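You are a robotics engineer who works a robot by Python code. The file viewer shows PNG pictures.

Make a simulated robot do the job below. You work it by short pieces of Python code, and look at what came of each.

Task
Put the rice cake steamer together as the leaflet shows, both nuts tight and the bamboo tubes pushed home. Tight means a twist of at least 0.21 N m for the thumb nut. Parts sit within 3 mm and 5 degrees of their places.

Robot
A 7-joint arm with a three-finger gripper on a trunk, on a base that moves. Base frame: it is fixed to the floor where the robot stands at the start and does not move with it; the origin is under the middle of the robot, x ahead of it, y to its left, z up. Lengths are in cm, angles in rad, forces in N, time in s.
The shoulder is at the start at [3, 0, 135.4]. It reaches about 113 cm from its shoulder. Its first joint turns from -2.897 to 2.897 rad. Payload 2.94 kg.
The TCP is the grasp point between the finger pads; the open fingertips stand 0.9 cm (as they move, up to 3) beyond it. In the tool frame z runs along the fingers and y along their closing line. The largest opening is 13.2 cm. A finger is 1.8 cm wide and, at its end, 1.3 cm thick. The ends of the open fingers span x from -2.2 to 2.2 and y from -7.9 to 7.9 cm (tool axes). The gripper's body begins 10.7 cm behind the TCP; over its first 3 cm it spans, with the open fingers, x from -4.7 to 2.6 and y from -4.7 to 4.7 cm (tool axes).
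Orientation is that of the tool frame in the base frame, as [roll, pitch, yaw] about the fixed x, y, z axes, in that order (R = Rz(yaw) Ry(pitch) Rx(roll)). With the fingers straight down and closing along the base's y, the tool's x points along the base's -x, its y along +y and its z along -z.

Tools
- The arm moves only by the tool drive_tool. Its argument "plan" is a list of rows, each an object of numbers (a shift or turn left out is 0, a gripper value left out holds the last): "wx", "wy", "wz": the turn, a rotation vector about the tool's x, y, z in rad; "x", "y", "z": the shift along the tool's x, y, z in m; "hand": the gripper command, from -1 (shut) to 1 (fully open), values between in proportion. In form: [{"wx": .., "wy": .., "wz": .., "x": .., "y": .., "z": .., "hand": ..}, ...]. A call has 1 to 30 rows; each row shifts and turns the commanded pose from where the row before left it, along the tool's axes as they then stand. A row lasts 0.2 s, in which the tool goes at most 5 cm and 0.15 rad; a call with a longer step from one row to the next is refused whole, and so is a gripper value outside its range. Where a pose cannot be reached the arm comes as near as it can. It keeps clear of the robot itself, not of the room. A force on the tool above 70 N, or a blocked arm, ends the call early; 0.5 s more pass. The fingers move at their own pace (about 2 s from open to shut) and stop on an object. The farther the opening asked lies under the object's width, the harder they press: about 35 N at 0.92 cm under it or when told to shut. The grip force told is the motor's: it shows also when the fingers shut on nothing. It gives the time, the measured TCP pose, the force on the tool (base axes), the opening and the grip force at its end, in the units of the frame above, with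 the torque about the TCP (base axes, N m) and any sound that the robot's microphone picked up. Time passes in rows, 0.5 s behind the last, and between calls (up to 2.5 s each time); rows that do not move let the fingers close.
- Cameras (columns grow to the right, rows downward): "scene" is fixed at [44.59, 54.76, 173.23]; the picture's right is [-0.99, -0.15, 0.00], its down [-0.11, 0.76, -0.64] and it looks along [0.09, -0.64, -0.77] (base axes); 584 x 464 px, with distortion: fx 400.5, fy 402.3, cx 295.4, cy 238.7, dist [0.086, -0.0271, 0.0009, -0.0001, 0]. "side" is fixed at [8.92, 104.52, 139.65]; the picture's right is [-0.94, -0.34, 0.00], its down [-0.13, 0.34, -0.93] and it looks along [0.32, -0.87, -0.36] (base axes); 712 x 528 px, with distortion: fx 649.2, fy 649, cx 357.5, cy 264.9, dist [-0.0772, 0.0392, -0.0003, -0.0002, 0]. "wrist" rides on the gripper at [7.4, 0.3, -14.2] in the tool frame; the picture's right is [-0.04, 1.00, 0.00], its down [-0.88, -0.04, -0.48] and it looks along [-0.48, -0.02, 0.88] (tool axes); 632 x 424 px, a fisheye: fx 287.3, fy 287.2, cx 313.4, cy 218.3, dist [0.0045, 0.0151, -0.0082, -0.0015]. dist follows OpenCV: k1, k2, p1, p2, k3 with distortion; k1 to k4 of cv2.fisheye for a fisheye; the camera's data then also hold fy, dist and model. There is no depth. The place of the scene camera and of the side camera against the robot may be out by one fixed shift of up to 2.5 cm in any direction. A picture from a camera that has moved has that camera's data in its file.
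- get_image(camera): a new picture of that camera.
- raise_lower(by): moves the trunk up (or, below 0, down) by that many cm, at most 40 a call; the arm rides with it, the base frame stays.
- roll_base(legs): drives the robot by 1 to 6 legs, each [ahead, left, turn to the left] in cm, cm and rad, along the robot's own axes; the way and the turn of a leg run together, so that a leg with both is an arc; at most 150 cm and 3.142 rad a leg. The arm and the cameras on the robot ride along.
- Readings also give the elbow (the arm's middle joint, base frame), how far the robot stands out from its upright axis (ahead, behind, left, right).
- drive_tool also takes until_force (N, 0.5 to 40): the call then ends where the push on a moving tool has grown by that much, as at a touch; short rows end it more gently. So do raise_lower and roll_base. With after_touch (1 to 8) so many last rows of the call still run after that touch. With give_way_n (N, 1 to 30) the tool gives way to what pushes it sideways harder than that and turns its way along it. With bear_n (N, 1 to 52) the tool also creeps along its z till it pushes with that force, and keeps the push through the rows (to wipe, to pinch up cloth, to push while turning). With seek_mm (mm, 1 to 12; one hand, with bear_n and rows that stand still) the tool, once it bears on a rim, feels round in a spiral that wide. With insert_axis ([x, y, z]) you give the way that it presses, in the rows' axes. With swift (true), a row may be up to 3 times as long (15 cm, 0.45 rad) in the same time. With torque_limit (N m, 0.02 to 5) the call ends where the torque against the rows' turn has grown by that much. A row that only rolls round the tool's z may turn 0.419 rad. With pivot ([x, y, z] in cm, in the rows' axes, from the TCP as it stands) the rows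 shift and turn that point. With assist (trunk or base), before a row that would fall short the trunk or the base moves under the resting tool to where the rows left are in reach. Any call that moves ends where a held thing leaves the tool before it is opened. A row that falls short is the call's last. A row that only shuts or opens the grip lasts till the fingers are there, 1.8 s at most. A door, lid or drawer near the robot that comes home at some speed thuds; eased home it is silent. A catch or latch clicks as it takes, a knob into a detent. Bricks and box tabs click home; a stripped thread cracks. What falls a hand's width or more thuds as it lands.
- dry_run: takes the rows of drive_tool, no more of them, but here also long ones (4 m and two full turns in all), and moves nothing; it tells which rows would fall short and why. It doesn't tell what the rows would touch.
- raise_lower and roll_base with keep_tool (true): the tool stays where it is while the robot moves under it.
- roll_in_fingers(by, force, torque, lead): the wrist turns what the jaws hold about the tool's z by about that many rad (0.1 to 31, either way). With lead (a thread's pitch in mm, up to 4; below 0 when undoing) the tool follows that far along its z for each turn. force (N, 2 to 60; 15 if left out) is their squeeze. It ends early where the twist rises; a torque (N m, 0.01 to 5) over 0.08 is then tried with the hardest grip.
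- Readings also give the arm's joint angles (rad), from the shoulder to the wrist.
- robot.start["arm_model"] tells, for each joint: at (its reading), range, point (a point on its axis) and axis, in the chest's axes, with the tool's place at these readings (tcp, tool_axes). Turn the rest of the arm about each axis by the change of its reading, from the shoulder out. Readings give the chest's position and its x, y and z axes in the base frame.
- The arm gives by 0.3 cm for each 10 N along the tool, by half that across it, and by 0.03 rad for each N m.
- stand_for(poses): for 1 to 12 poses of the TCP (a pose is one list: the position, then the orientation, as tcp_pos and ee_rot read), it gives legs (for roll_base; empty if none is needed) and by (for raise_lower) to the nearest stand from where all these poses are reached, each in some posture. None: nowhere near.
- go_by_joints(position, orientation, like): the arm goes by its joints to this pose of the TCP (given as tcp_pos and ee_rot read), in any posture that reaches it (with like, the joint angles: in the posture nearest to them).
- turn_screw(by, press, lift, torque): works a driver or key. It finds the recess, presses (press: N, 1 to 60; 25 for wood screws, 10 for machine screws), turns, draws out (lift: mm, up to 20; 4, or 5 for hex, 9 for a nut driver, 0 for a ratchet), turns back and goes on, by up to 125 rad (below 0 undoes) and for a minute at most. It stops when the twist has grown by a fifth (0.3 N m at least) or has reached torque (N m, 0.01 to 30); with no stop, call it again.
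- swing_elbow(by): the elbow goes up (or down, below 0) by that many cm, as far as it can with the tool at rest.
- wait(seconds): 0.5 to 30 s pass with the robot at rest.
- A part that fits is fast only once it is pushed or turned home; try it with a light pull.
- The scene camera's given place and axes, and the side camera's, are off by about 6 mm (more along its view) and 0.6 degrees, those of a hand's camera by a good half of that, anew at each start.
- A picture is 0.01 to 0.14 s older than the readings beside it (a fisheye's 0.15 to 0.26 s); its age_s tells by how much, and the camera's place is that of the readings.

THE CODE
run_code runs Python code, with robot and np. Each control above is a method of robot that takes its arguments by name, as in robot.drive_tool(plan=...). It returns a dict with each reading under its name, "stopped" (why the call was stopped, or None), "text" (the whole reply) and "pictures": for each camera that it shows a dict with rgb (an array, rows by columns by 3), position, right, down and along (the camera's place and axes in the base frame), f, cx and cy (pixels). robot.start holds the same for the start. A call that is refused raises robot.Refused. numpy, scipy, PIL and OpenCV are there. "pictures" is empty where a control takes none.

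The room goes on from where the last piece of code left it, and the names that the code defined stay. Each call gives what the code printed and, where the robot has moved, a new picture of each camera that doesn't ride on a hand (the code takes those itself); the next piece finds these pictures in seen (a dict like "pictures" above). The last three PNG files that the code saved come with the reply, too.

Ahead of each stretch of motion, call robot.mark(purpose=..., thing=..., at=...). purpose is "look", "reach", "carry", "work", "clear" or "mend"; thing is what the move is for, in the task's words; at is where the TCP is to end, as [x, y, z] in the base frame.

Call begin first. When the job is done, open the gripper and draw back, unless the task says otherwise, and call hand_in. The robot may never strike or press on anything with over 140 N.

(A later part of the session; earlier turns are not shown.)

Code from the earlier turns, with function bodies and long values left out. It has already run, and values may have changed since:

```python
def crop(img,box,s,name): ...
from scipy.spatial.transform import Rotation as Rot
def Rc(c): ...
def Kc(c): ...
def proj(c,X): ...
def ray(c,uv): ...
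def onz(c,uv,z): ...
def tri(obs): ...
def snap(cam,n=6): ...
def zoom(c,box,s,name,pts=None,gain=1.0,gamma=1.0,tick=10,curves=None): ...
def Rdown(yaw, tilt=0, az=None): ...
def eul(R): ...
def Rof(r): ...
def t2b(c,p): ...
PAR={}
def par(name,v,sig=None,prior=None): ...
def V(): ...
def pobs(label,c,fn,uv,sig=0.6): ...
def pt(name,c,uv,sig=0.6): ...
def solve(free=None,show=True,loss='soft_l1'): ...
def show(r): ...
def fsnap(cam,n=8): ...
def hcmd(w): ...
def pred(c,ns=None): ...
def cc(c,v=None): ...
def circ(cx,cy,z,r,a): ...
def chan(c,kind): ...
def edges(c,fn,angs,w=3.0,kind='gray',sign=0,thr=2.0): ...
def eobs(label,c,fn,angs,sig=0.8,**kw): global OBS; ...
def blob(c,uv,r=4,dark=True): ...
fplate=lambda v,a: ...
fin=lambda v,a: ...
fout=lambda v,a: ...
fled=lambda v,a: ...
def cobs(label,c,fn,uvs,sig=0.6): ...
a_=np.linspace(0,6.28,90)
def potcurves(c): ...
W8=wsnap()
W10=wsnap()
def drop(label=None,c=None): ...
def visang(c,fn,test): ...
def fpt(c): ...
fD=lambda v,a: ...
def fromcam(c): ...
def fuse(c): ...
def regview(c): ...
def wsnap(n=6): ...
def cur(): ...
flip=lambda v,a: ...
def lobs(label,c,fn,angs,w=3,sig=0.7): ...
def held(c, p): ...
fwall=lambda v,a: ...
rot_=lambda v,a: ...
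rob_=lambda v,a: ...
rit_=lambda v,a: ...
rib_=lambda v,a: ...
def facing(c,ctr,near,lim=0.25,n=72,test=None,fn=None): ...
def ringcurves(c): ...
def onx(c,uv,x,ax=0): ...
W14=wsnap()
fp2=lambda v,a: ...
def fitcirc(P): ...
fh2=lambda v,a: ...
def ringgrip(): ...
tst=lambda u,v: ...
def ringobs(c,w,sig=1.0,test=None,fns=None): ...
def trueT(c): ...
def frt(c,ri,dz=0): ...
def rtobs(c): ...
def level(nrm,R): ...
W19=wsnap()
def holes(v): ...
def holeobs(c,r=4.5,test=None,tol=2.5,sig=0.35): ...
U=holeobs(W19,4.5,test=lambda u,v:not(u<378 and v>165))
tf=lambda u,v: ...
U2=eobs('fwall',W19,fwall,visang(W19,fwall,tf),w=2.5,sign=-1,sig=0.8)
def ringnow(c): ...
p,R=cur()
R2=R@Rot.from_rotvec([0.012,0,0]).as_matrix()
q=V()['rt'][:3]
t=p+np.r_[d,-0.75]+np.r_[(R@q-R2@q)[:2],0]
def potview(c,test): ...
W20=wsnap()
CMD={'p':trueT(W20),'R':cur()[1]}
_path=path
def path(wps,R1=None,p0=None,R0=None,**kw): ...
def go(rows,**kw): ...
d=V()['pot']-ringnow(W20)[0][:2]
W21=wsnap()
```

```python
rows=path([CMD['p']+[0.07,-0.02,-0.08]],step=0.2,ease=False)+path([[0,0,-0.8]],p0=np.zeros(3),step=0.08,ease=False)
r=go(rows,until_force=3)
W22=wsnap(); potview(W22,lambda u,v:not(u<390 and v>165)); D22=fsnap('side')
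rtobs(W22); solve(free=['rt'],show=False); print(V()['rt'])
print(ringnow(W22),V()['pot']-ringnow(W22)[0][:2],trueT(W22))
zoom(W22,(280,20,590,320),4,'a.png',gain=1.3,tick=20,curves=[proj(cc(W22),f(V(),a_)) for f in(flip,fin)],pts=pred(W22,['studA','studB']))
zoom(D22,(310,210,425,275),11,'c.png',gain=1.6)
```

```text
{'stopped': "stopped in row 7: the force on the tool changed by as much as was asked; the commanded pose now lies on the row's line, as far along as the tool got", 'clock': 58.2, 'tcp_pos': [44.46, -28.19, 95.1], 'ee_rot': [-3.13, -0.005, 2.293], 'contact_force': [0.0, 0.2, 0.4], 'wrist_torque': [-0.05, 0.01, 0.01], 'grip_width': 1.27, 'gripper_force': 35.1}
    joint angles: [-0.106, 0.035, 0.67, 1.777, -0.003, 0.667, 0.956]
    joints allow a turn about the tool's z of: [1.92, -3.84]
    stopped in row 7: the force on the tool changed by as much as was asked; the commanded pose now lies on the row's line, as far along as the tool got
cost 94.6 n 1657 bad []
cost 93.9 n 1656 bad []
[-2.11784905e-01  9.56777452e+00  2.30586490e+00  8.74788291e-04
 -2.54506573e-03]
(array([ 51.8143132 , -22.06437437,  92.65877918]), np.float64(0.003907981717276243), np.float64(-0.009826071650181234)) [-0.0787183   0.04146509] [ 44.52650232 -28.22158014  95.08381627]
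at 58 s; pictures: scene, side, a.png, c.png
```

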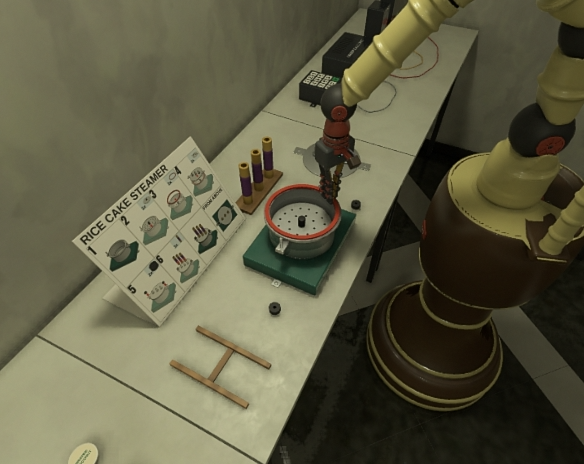

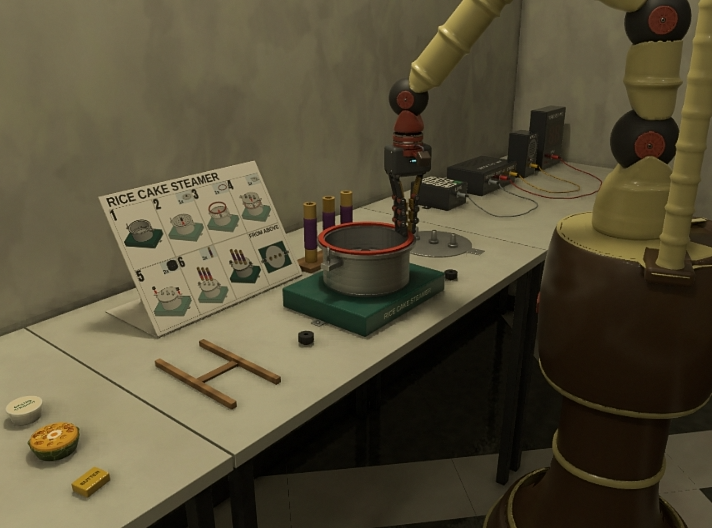

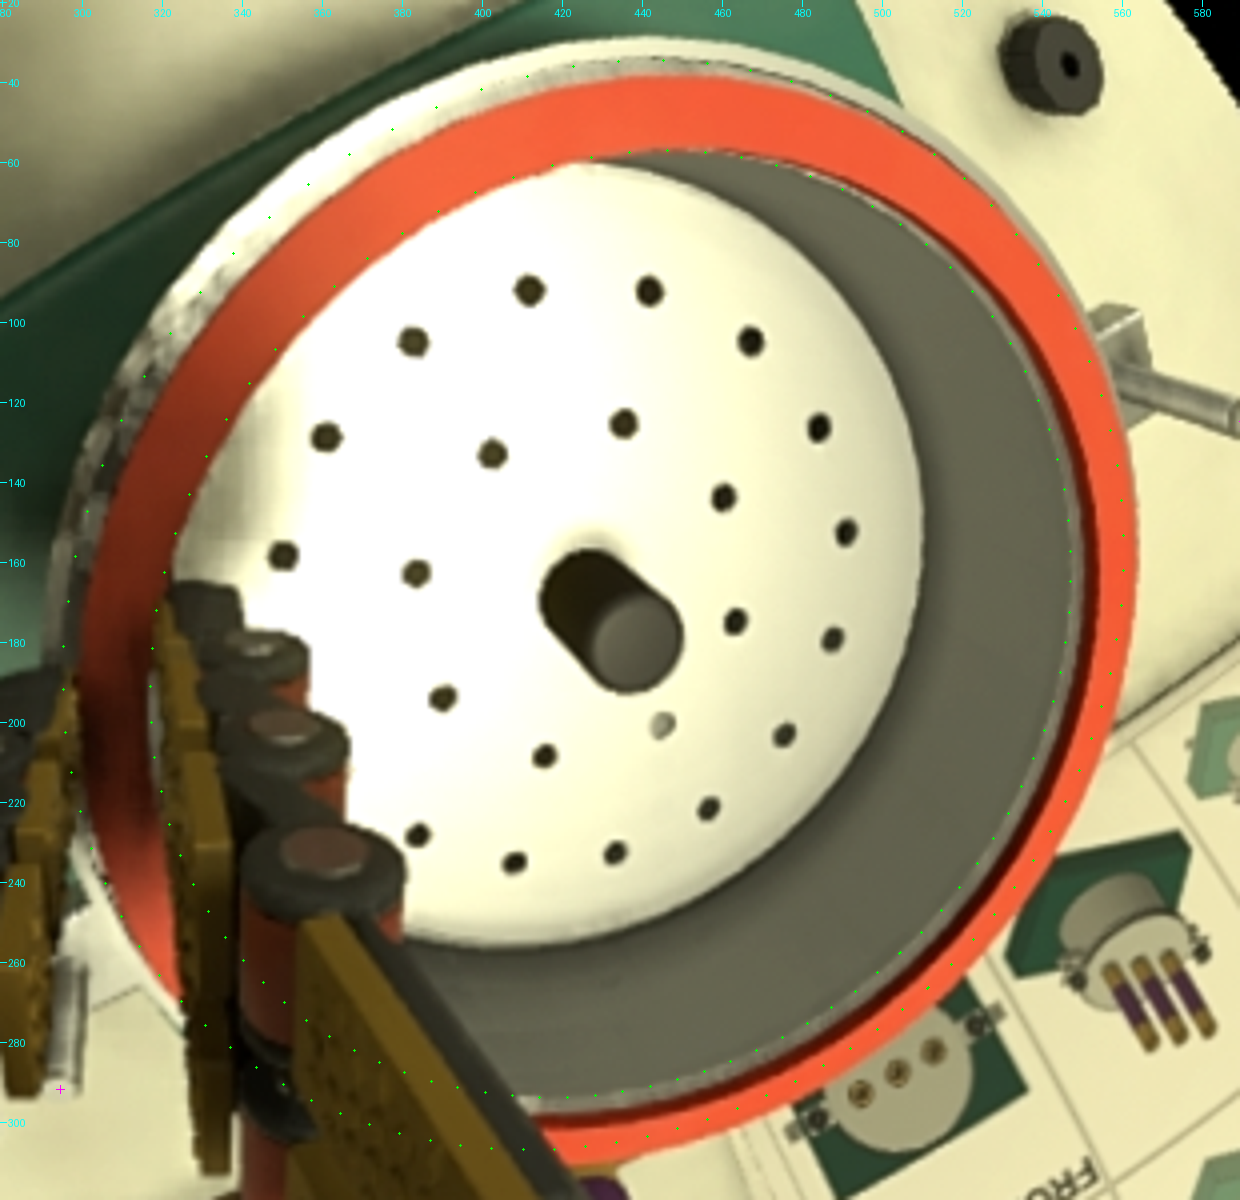

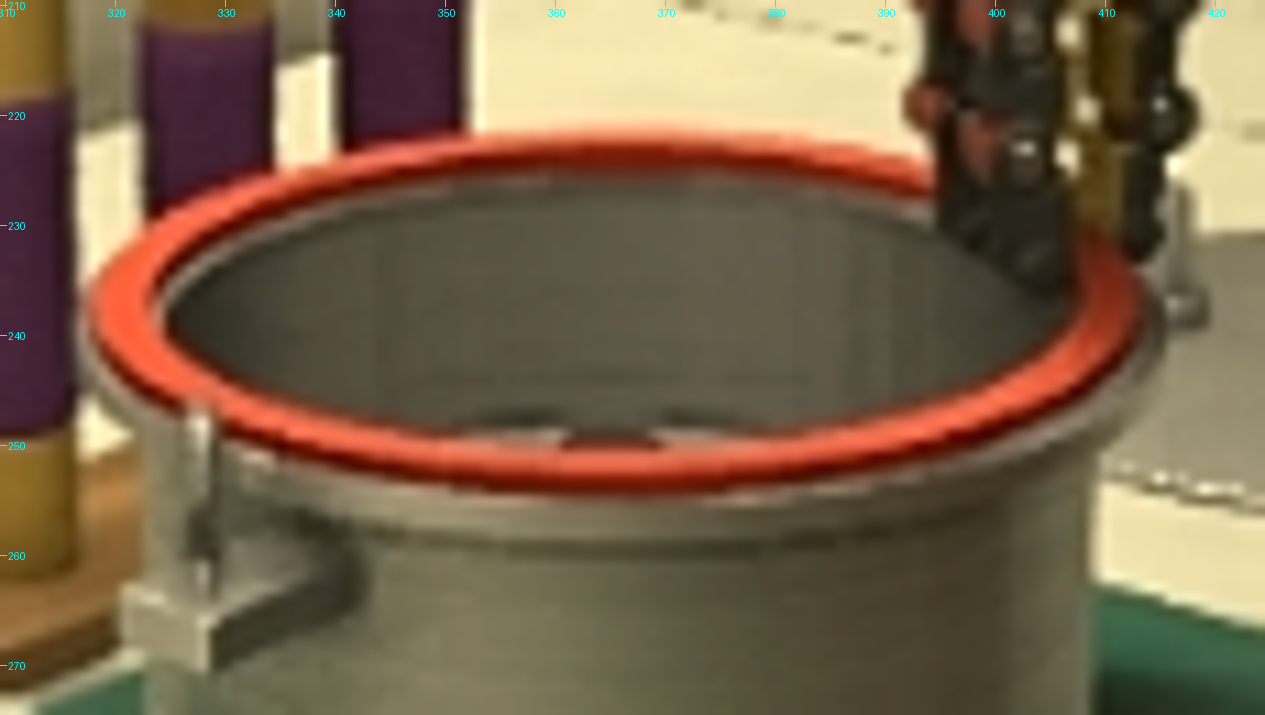

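```python
robot.mark(purpose='clear',thing='sealing ring',at=[44.6,-31,101])
p=CMD['p']
r=go([dict(hand=hcmd(2.3)),dict()]+path([p+[0,0,3.5],[44.6,-31,101]],Rdown(-0.95),step=2.5,blend=2))
W23=wsnap(); D23=fsnap('side'); S23=fsnap('scene')
potview(W23,lambda u,v:not(u<400 and v>160))
par('ring2',[51.74,-22.02,92.35,0,0],[1,1,1,.05,.05])
def fr2(ri):
    def f(v,a):
        q=v['ring2']; x=v['ringd'][ri]*np.cos(a); y=v['ringd'][ri]*np.sin(a); return np.stack([q[0]+x,q[1]+y,q[2]+q[3]*x+q[4]*y],1)
    return f
for it in range(2):
    for c,t,w in((W23,lambda u,v:not(u<425 and v>150),3.5),):
        eobs('r2o',c,fr2(2),facing(c,0,False,-0.05,fn=fr2(2),test=t),w=w,kind='red',sign=-1,thr=6,sig=1)
        eobs('r2i',c,fr2(1),facing(c,0,True,0.05,fn=fr2(1),test=t),w=w,kind='red',sign=1,thr=6,sig=1)
    solve(free=['ring2'],show=False)
print(V()['ring2'],PAR['ring2']['sd'],V()['pot'])
zoom(W23,(290,30,570,300),4,'a.png',gain=1.3,tick=20)
zoom(D23,(310,210,425,275),11,'c.png',gain=1.6)
zoom(S23,(255,170,350,265),10,'b.png',gain=1.3)
```

```text
{'stopped': None, 'clock': 60.5, 'tcp_pos': [44.54, -30.93, 100.88], 'ee_rot': [-3.14, 0.0, 2.189], 'contact_force': [0.1, -0.3, 0.0], 'wrist_torque': [-0.02, -0.02, 0.02], 'grip_width': 2.29, 'gripper_force': 0.1}
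    joint angles: [-0.049, -0.038, 0.613, 1.794, -0.003, 0.77, 1.002]
    joints allow a turn about the tool's z of: [1.92, -4.014]
   meas-cmd [-0.06  0.07 -0.12] [-0.0009  0.0013 -0.0026]
cost 94.9 n 1701 bad []
cost 95.1 n 1757 bad []
cost 95.0 n 1757 bad []
[ 5.18526606e+01 -2.20755735e+01  9.23929383e+01  2.02583650e-03
  6.50266211e-03] [0.01960988 0.05236821 0.08132887 0.00917422 0.0071455 ] [ 51.7355949  -22.02290929]
at 61 s; pictures: scene, side, a.png, c.png, b.png
```

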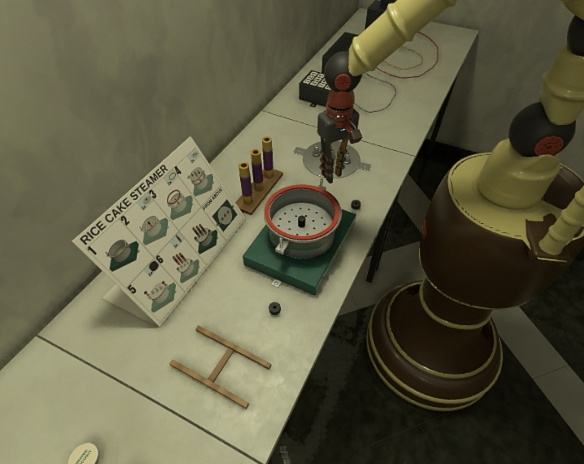

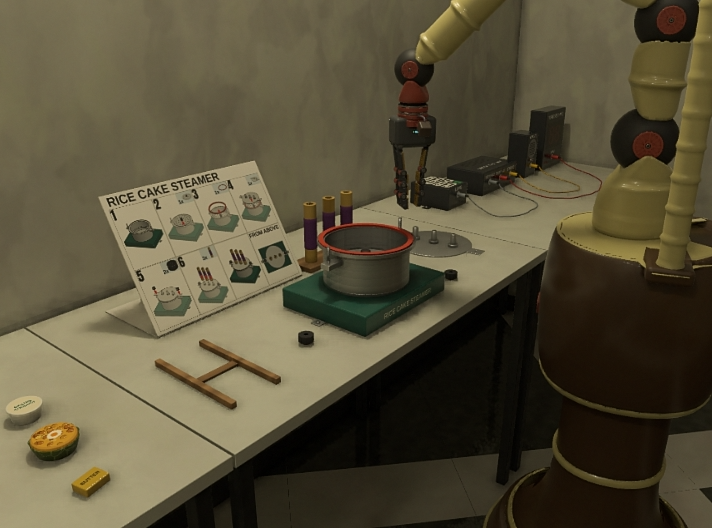

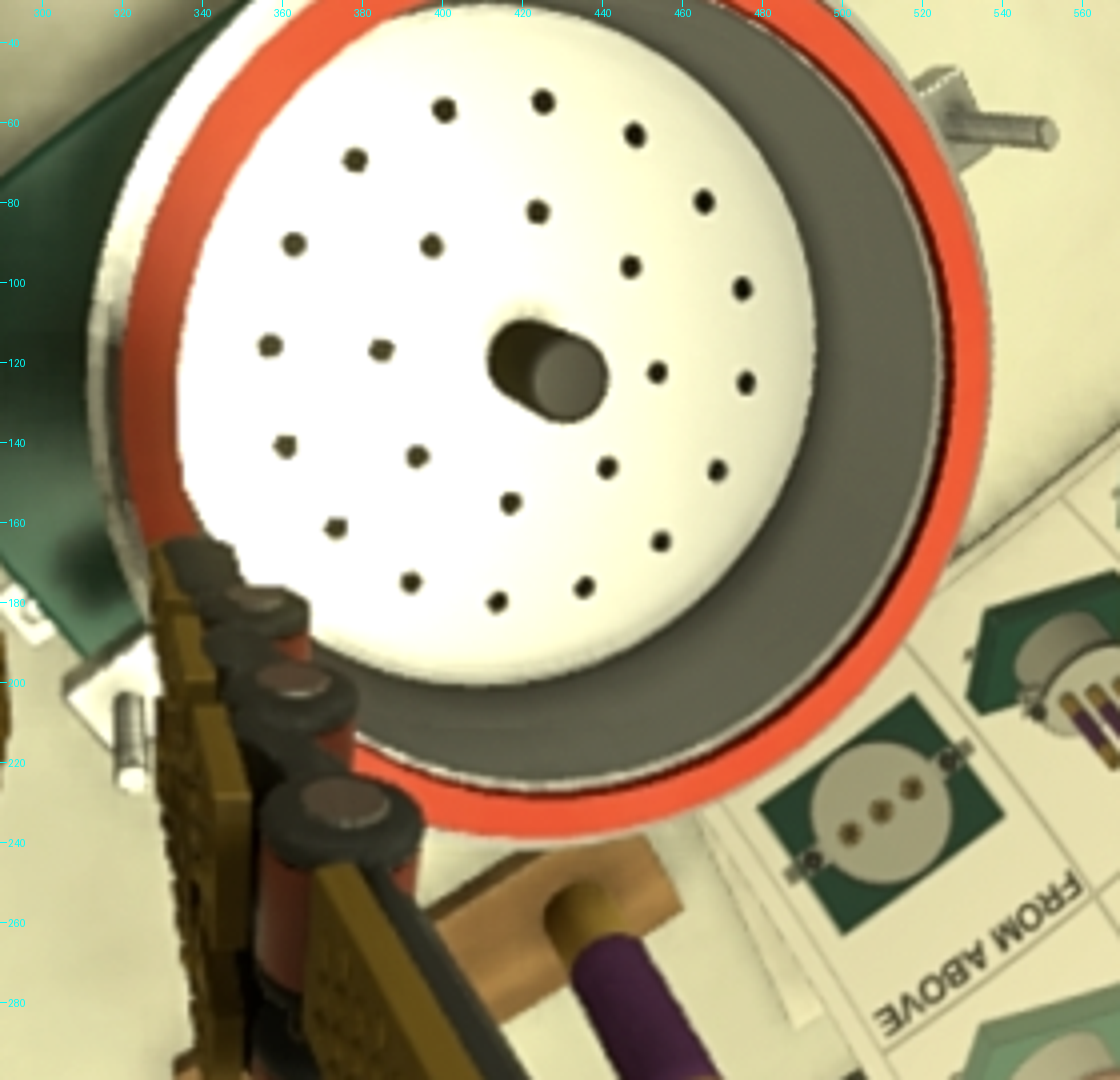

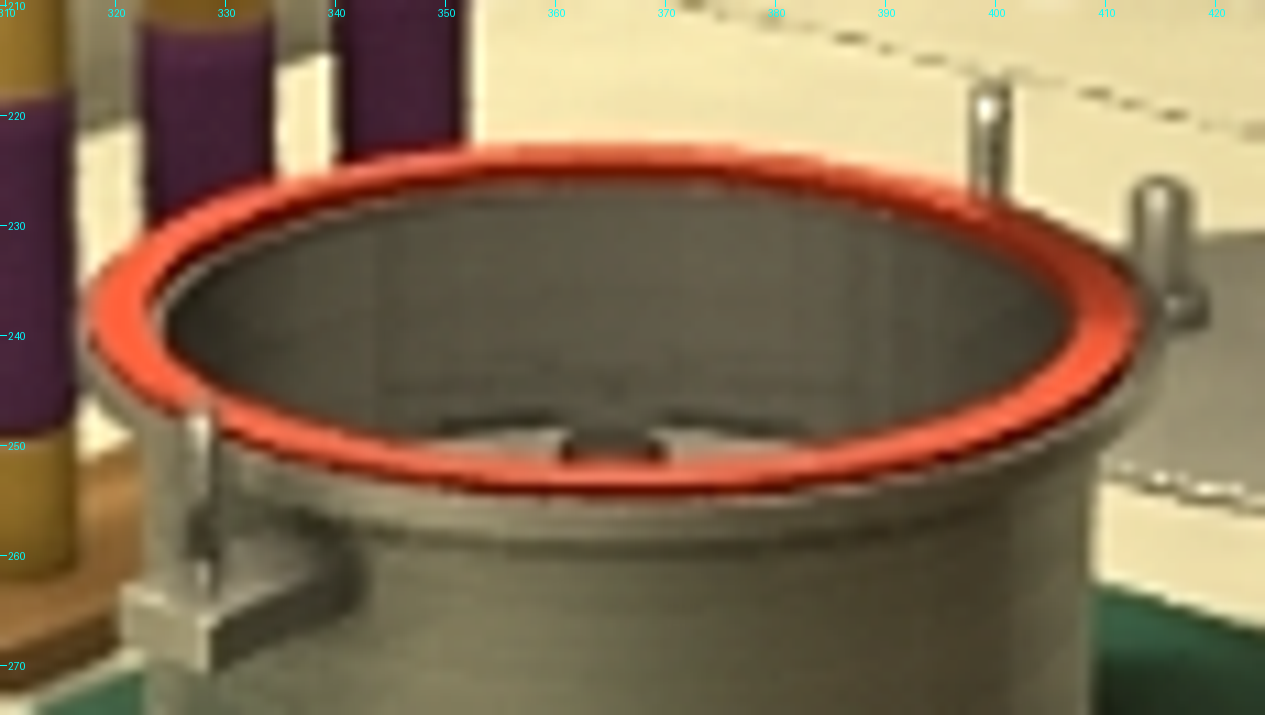

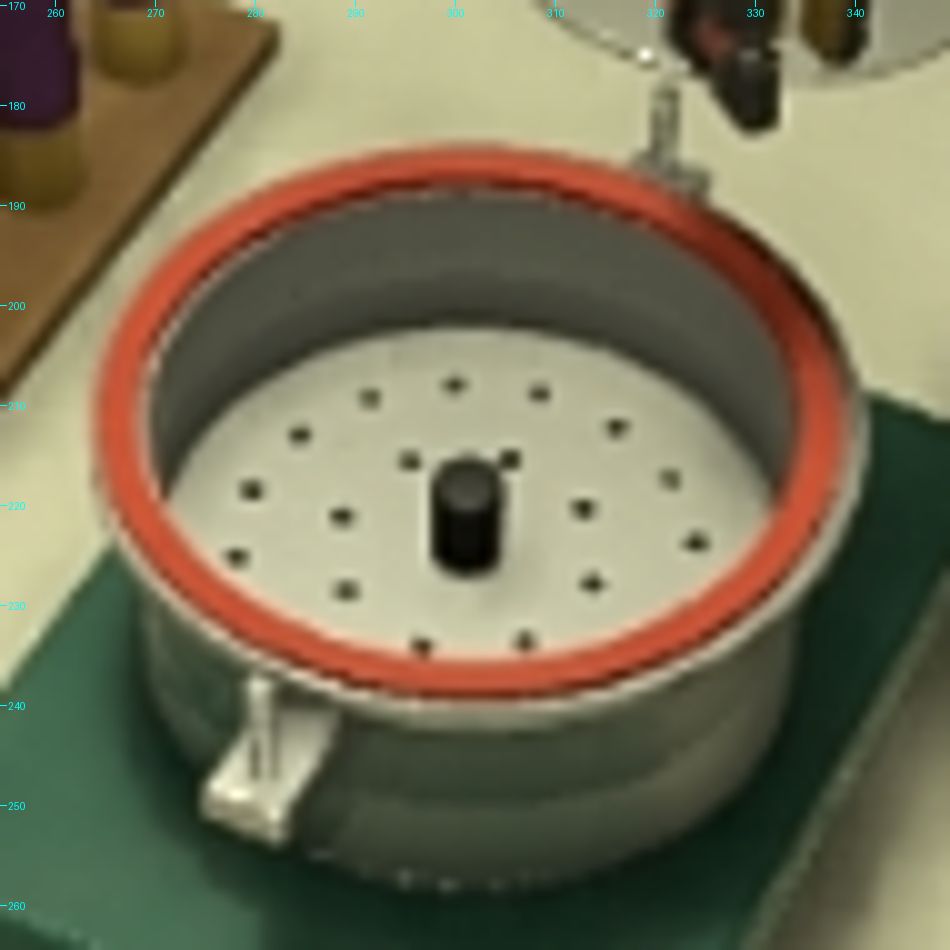

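```python
def redline(c,us,v0,v1):
    im=chan(c,'red'); out=[]
    for u in us:
        col=np.clip(im[v0:v1,u-1:u+2].mean(1)-15,0,None); out.append((col*np.arange(v0,v1)).sum()/col.sum())
    return np.array(out)
us=[322,330,345,365,385,400,408]
for nm,(v0,v1) in dict(far=(215,238),near=(239,262)).items():
    print(nm,np.round(redline(D23,us,v0,v1)-redline(D22,us,v0,v1),2))
for c in (D23,S23):
    eobs('r2o',c,fr2(2),facing(c,0,False,0.1,fn=fr2(2)),w=2,kind='red',sign=-1,thr=6,sig=1)
    eobs('r2i',c,fr2(1),facing(c,0,True,-0.1,fn=fr2(1)),w=2,kind='red',sign=1,thr=6,sig=1)
solve(free=['ring2'],show=False); print(np.round(V()['ring2'],3),PAR['ring2']['sd'])
for k in('ear1','noz1','noz2','noz3','ear2','studA','studB'): print(k,np.round(V()[k],2))
v=V(); print(np.linalg.norm(v['ear1']-v['ear2']),np.linalg.norm(v['studA']-v['studB']),np.degrees(np.arctan2(*(v['ear2']-v['ear1'])[1::-1])),np.degrees(np.arctan2(*(v['studB']-v['studA'])[1::-1])))
zoom(W23,(0,100,260,380),4,'a.png',pts=pred(W23),gain=1.3)
zoom(W8,(225,5,295,65),14,'b.png',gain=1.3)
zoom(W10,(80,135,135,240),12,'c.png',gain=1.5)
```

```text
far [0.28 0.61 0.81 1.14 1.64 7.87 0.08]
near [0.25 0.96 0.88 0.75 1.27 1.39 0.61]
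cost 98.0 n 1911 bad []
[ 5.1864e+01 -2.2037e+01  9.2368e+01  4.0000e-03  2.0000e-03] [0.01612313 0.02285557 0.02285204 0.00323477 0.0031858 ]
ear1 [ 33.87 -60.38  78.07]
noz1 [ 40.48 -61.84  81.77]
noz2 [ 46.15 -63.12  81.7 ]
noz3 [ 51.79 -64.39  81.72]
ear2 [ 58.45 -65.82  78.09]
studA [ 47.71 -33.97  93.72]
studB [ 55.76 -10.09  93.75]
25.18126838526969 25.206732314381707 -12.475102429017747 71.35968762869966
at 61 s; pictures: a.png, b.png, c.png
```

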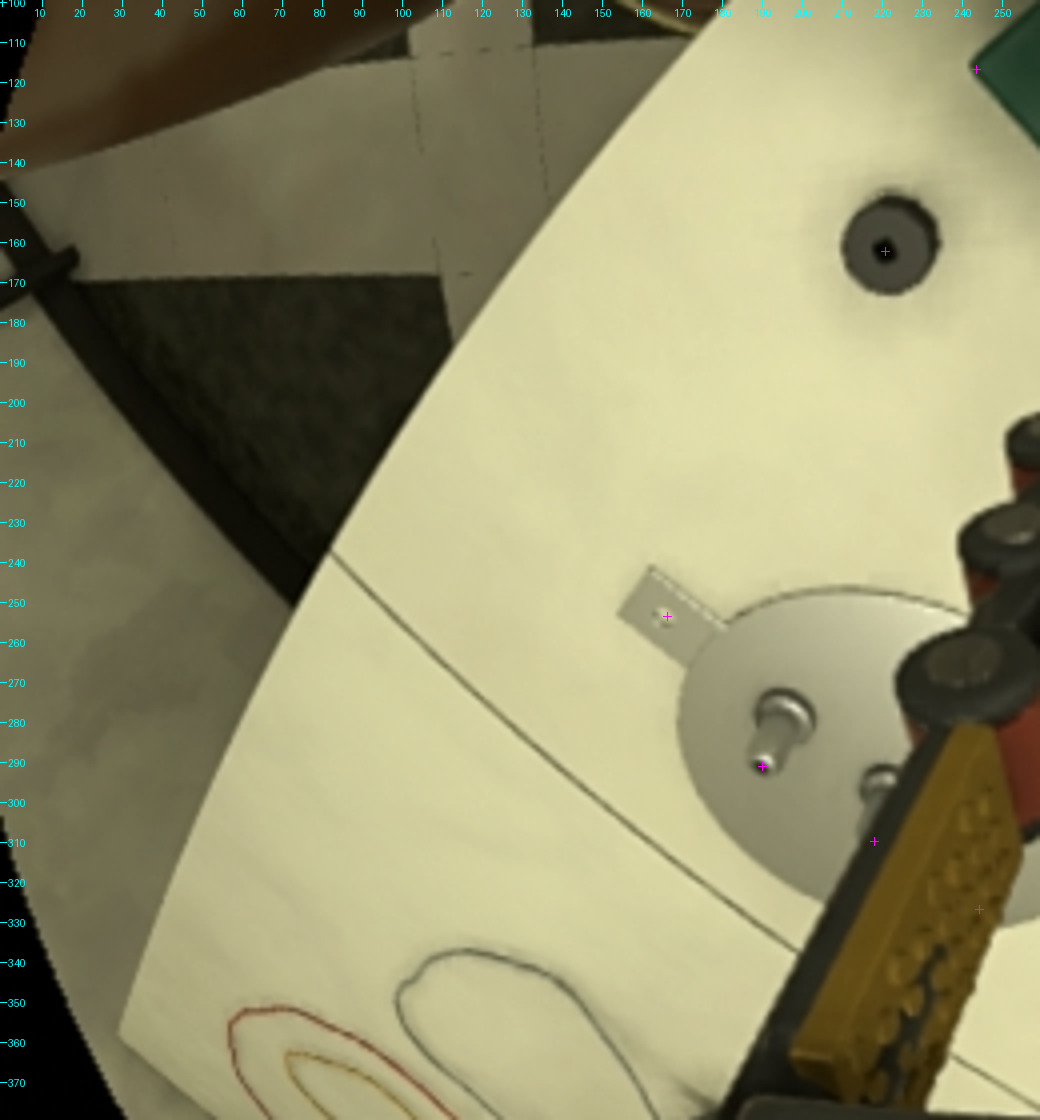

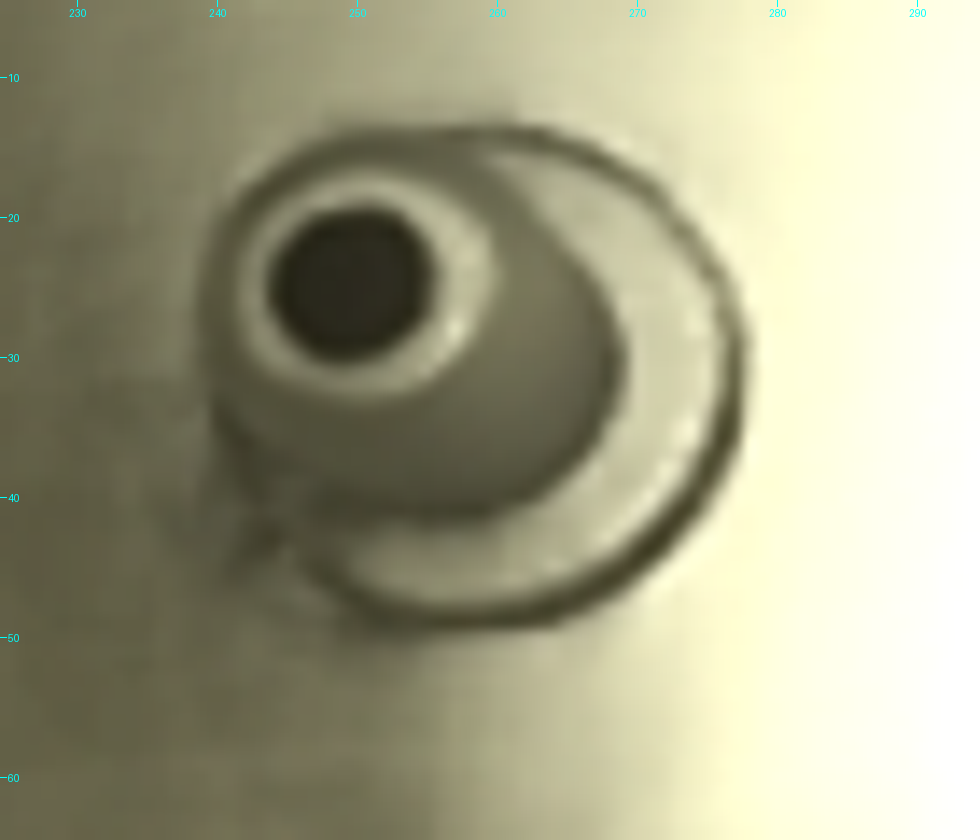

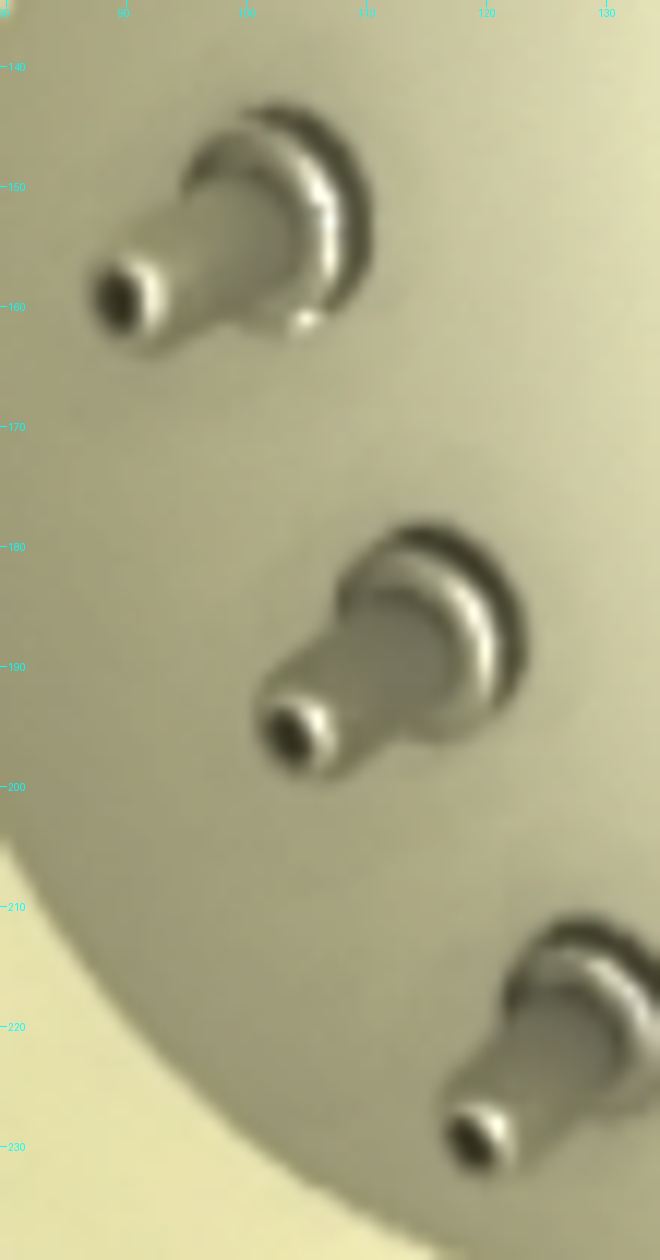

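```python
v=V(); lc=(v['ear1']+v['ear2']+2*v['noz2'])[:2]/4; yl=np.arctan2(*(v['ear2']-v['ear1'])[1::-1])-np.pi/2
robot.mark(purpose='reach',thing='lid',at=[float(lc[0]),float(lc[1]),81.9])
r=go(path([[45.3,-48,100],[lc[0],lc[1],92],[lc[0],lc[1],87.5]],Rdown(yl),step=4,blend=5,hand=hcmd(3.6),rspan=(0,0.85)))
W24=wsnap(); regview(W24)
zoom(W24,(120,30,510,320),3,'a.png',pts=pred(W24),gain=1.1,tick=20)
```

```text
{'stopped': None, 'clock': 63.9, 'tcp_pos': [46.47, -63.27, 87.46], 'ee_rot': [3.136, -0.002, 1.355], 'contact_force': [-0.1, 0.6, 0.2], 'wrist_torque': [-0.02, 0.05, 0.01], 'grip_width': 3.59, 'gripper_force': 0.0}
    joint angles: [0.553, 0.347, 0.653, 1.503, 0.005, 0.63, 1.23]
    joints allow a turn about the tool's z of: [1.745, -4.189]
   meas-cmd [ 0.32 -0.16 -0.04] [ 0.0008 -0.0059  0.0019]
at 64 s; pictures: scene, side, a.png
```

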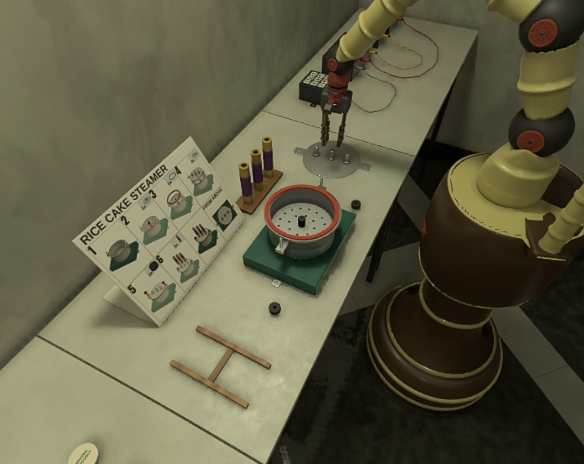

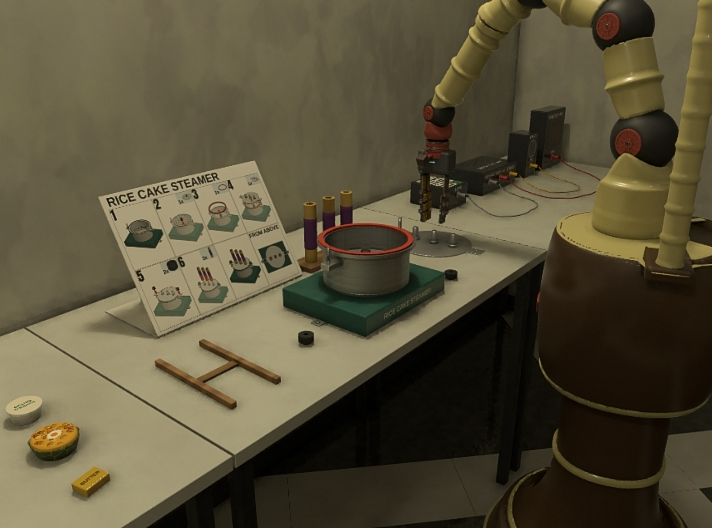

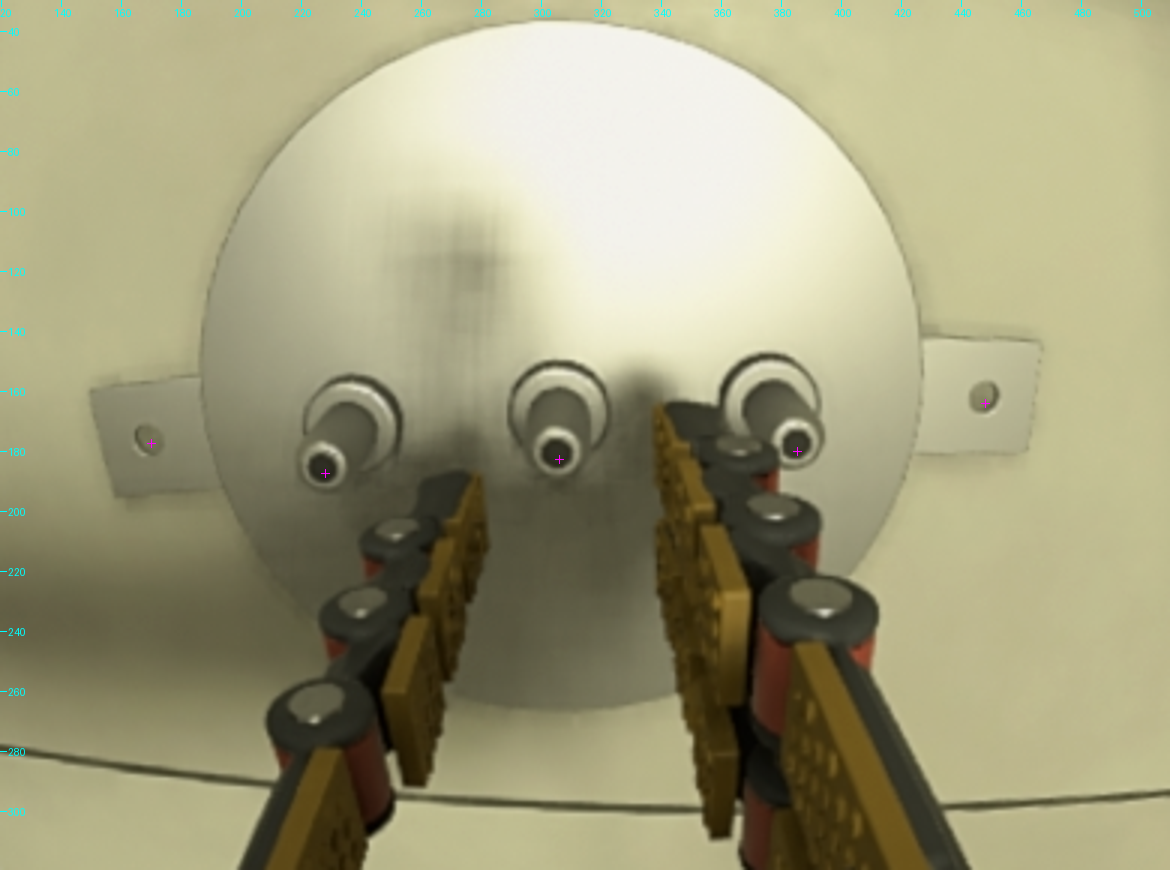

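```python
zoom(W24,(140,140,260,210),11,'a.png',gain=1.2)
zoom(W24,(350,130,475,200),11,'b.png',gain=1.1)
nz=[blob(W24,u,6) for u in[(227,185),(305,180.3),(384.5,177.5)]]; print(nz)
for k,u in zip(('noz1','noz2','noz3'),nz): pt(k,W24,u,0.4)
pt('noz3',W8,(249.6,24.8),0.6)
zoom(W24,(280,140,335,200),14,'c.png',gain=1.1)
```

```text
[array([227.01760518, 185.67382008]), array([305.01931359, 180.74862639]), array([384.98849074, 177.70212086])]
at 64 s; pictures: a.png, b.png, c.png
```

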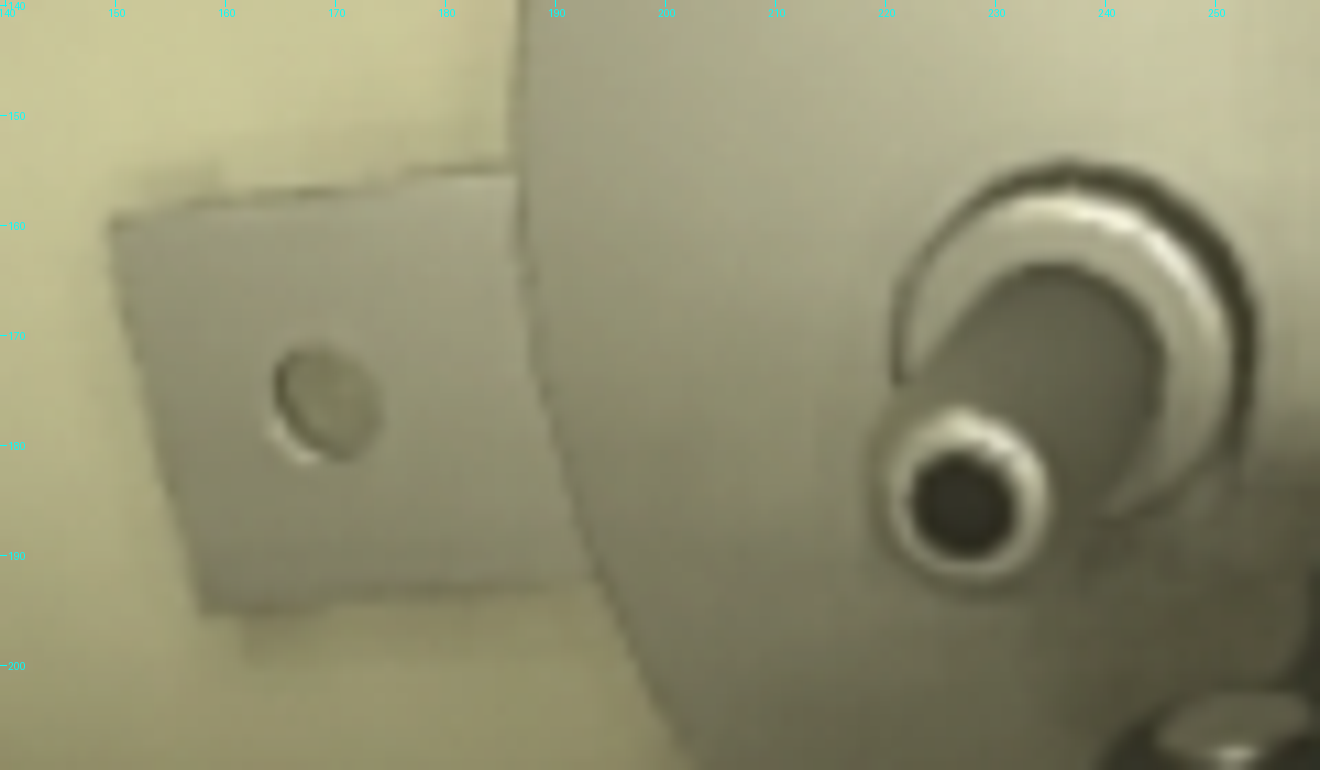

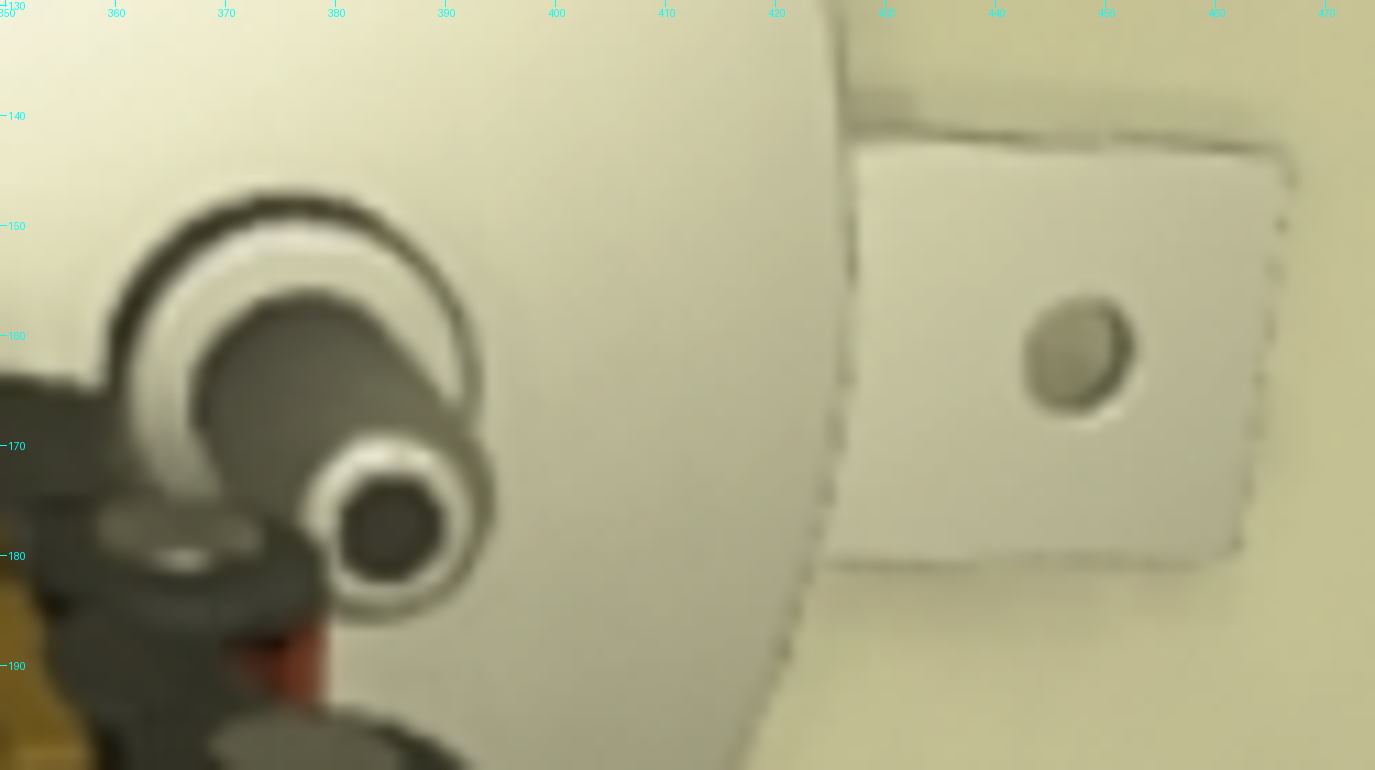

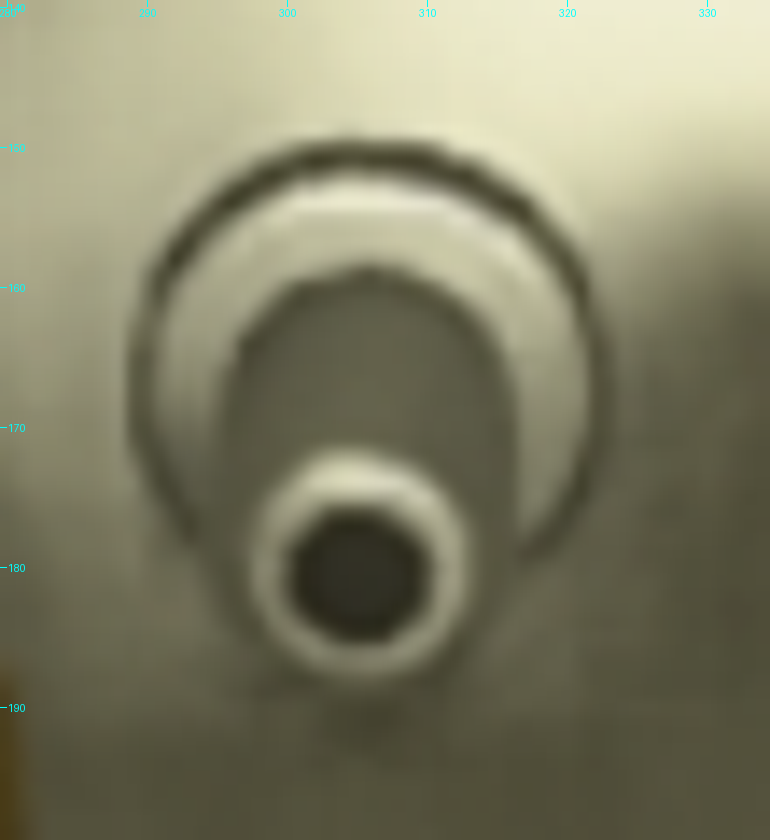

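```python
pt('ear1',W24,(168.8,176.3),0.4); pt('ear2',W24,(447.4,162.3),0.4)
par('colz',78.8)
for k,u in zip(('noz1','noz2','noz3'),[(235.2,173.3),(305.6,169),(376.7,165.8)]): pobs('col',W24,lambda v,k=k:np.r_[v[k][:2],v['colz']],u,0.7)
solve(show=['ear1','noz1','noz2','noz3','ear2','colz','wrist_p','wrist_w',W24['id']+'_p','studA','studB'])
v=V(); lc=(v['ear1']+v['ear2']+v['noz1']+v['noz3']+v['noz2'])[:2]/5; yl=np.arctan2(*(v['ear2']-v['ear1'])[1::-1])-np.pi/2
print(lc,trueT(W24),CMD['p'])
zt=v['colz'][0]+0.2+2.95
r=go(path([[lc[0],lc[1],85.5],[lc[0],lc[1],zt]],Rdown(yl),step=1.4,blend=1)+[dict()])
W25=wsnap(); regview(W25)
nz=[blob(W25,u,7) for u in pred(W25,['noz1','noz2'])]
for k,u in zip(('noz1','noz2'),nz): pt(k,W25,u,0.4)
solve(free=[W25['id']+'_p',W25['id']+'_w'],show=False); print(trueT(W25),lc)
zoom(W25,(90,20,540,330),3,'a.png',pts=pred(W25),gain=1.1,tick=20)
```

```text
wrist_p    [ 0.14 -0.3   0.44] +- [0.02 0.04 0.07]
wrist_w    [ 0.0039 -0.0006  0.0058] +- [0.0009 0.0009 0.0008]
noz1       [ 40.47 -61.82  81.75] +- [0.05 0.04 0.1 ]
noz2       [ 46.14 -63.09  81.69] +- [0.04 0.05 0.1 ]
noz3       [ 51.82 -64.33  81.71] +- [0.04 0.05 0.11]
ear1       [ 33.85 -60.35  78.08] +- [0.05 0.05 0.1 ]
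ear2       [ 58.46 -65.79  78.07] +- [0.05 0.05 0.11]
studA      [ 47.7  -33.96  93.7 ] +- [0.05 0.1  0.14]
studB      [ 55.75 -10.08  93.75] +- [0.06 0.05 0.1 ]
W27_p      [0.04 0.07 0.04] +- [0.04 0.04 0.05]
colz       [78.96] +- [0.14]
cost 133.2 n 2185 bad []
[ 46.14821949 -63.07302355] [ 46.39253608 -63.33544991  87.36368042] [ 46.15474566 -63.11024819  87.5       ]
{'stopped': None, 'clock': 65.5, 'tcp_pos': [46.17, -63.13, 82.13], 'ee_rot': [3.138, -0.002, 1.355], 'contact_force': [0.2, -0.1, 0.1], 'wrist_torque': [0.02, 0.0, 0.0], 'grip_width': 3.59, 'gripper_force': 0.1}
    joint angles: [0.553, 0.424, 0.689, 1.473, 0.005, 0.548, 1.229]
    joints allow a turn about the tool's z of: [1.745, -4.189]
   meas-cmd [ 0.02 -0.06  0.02] [ 0.0012 -0.0039  0.0016]
cost 100.7 n 1934 bad []
[ 46.22469996 -63.11064187  82.19021312] [ 46.14821949 -63.07302355]
at 66 s; pictures: scene, side, a.png
```

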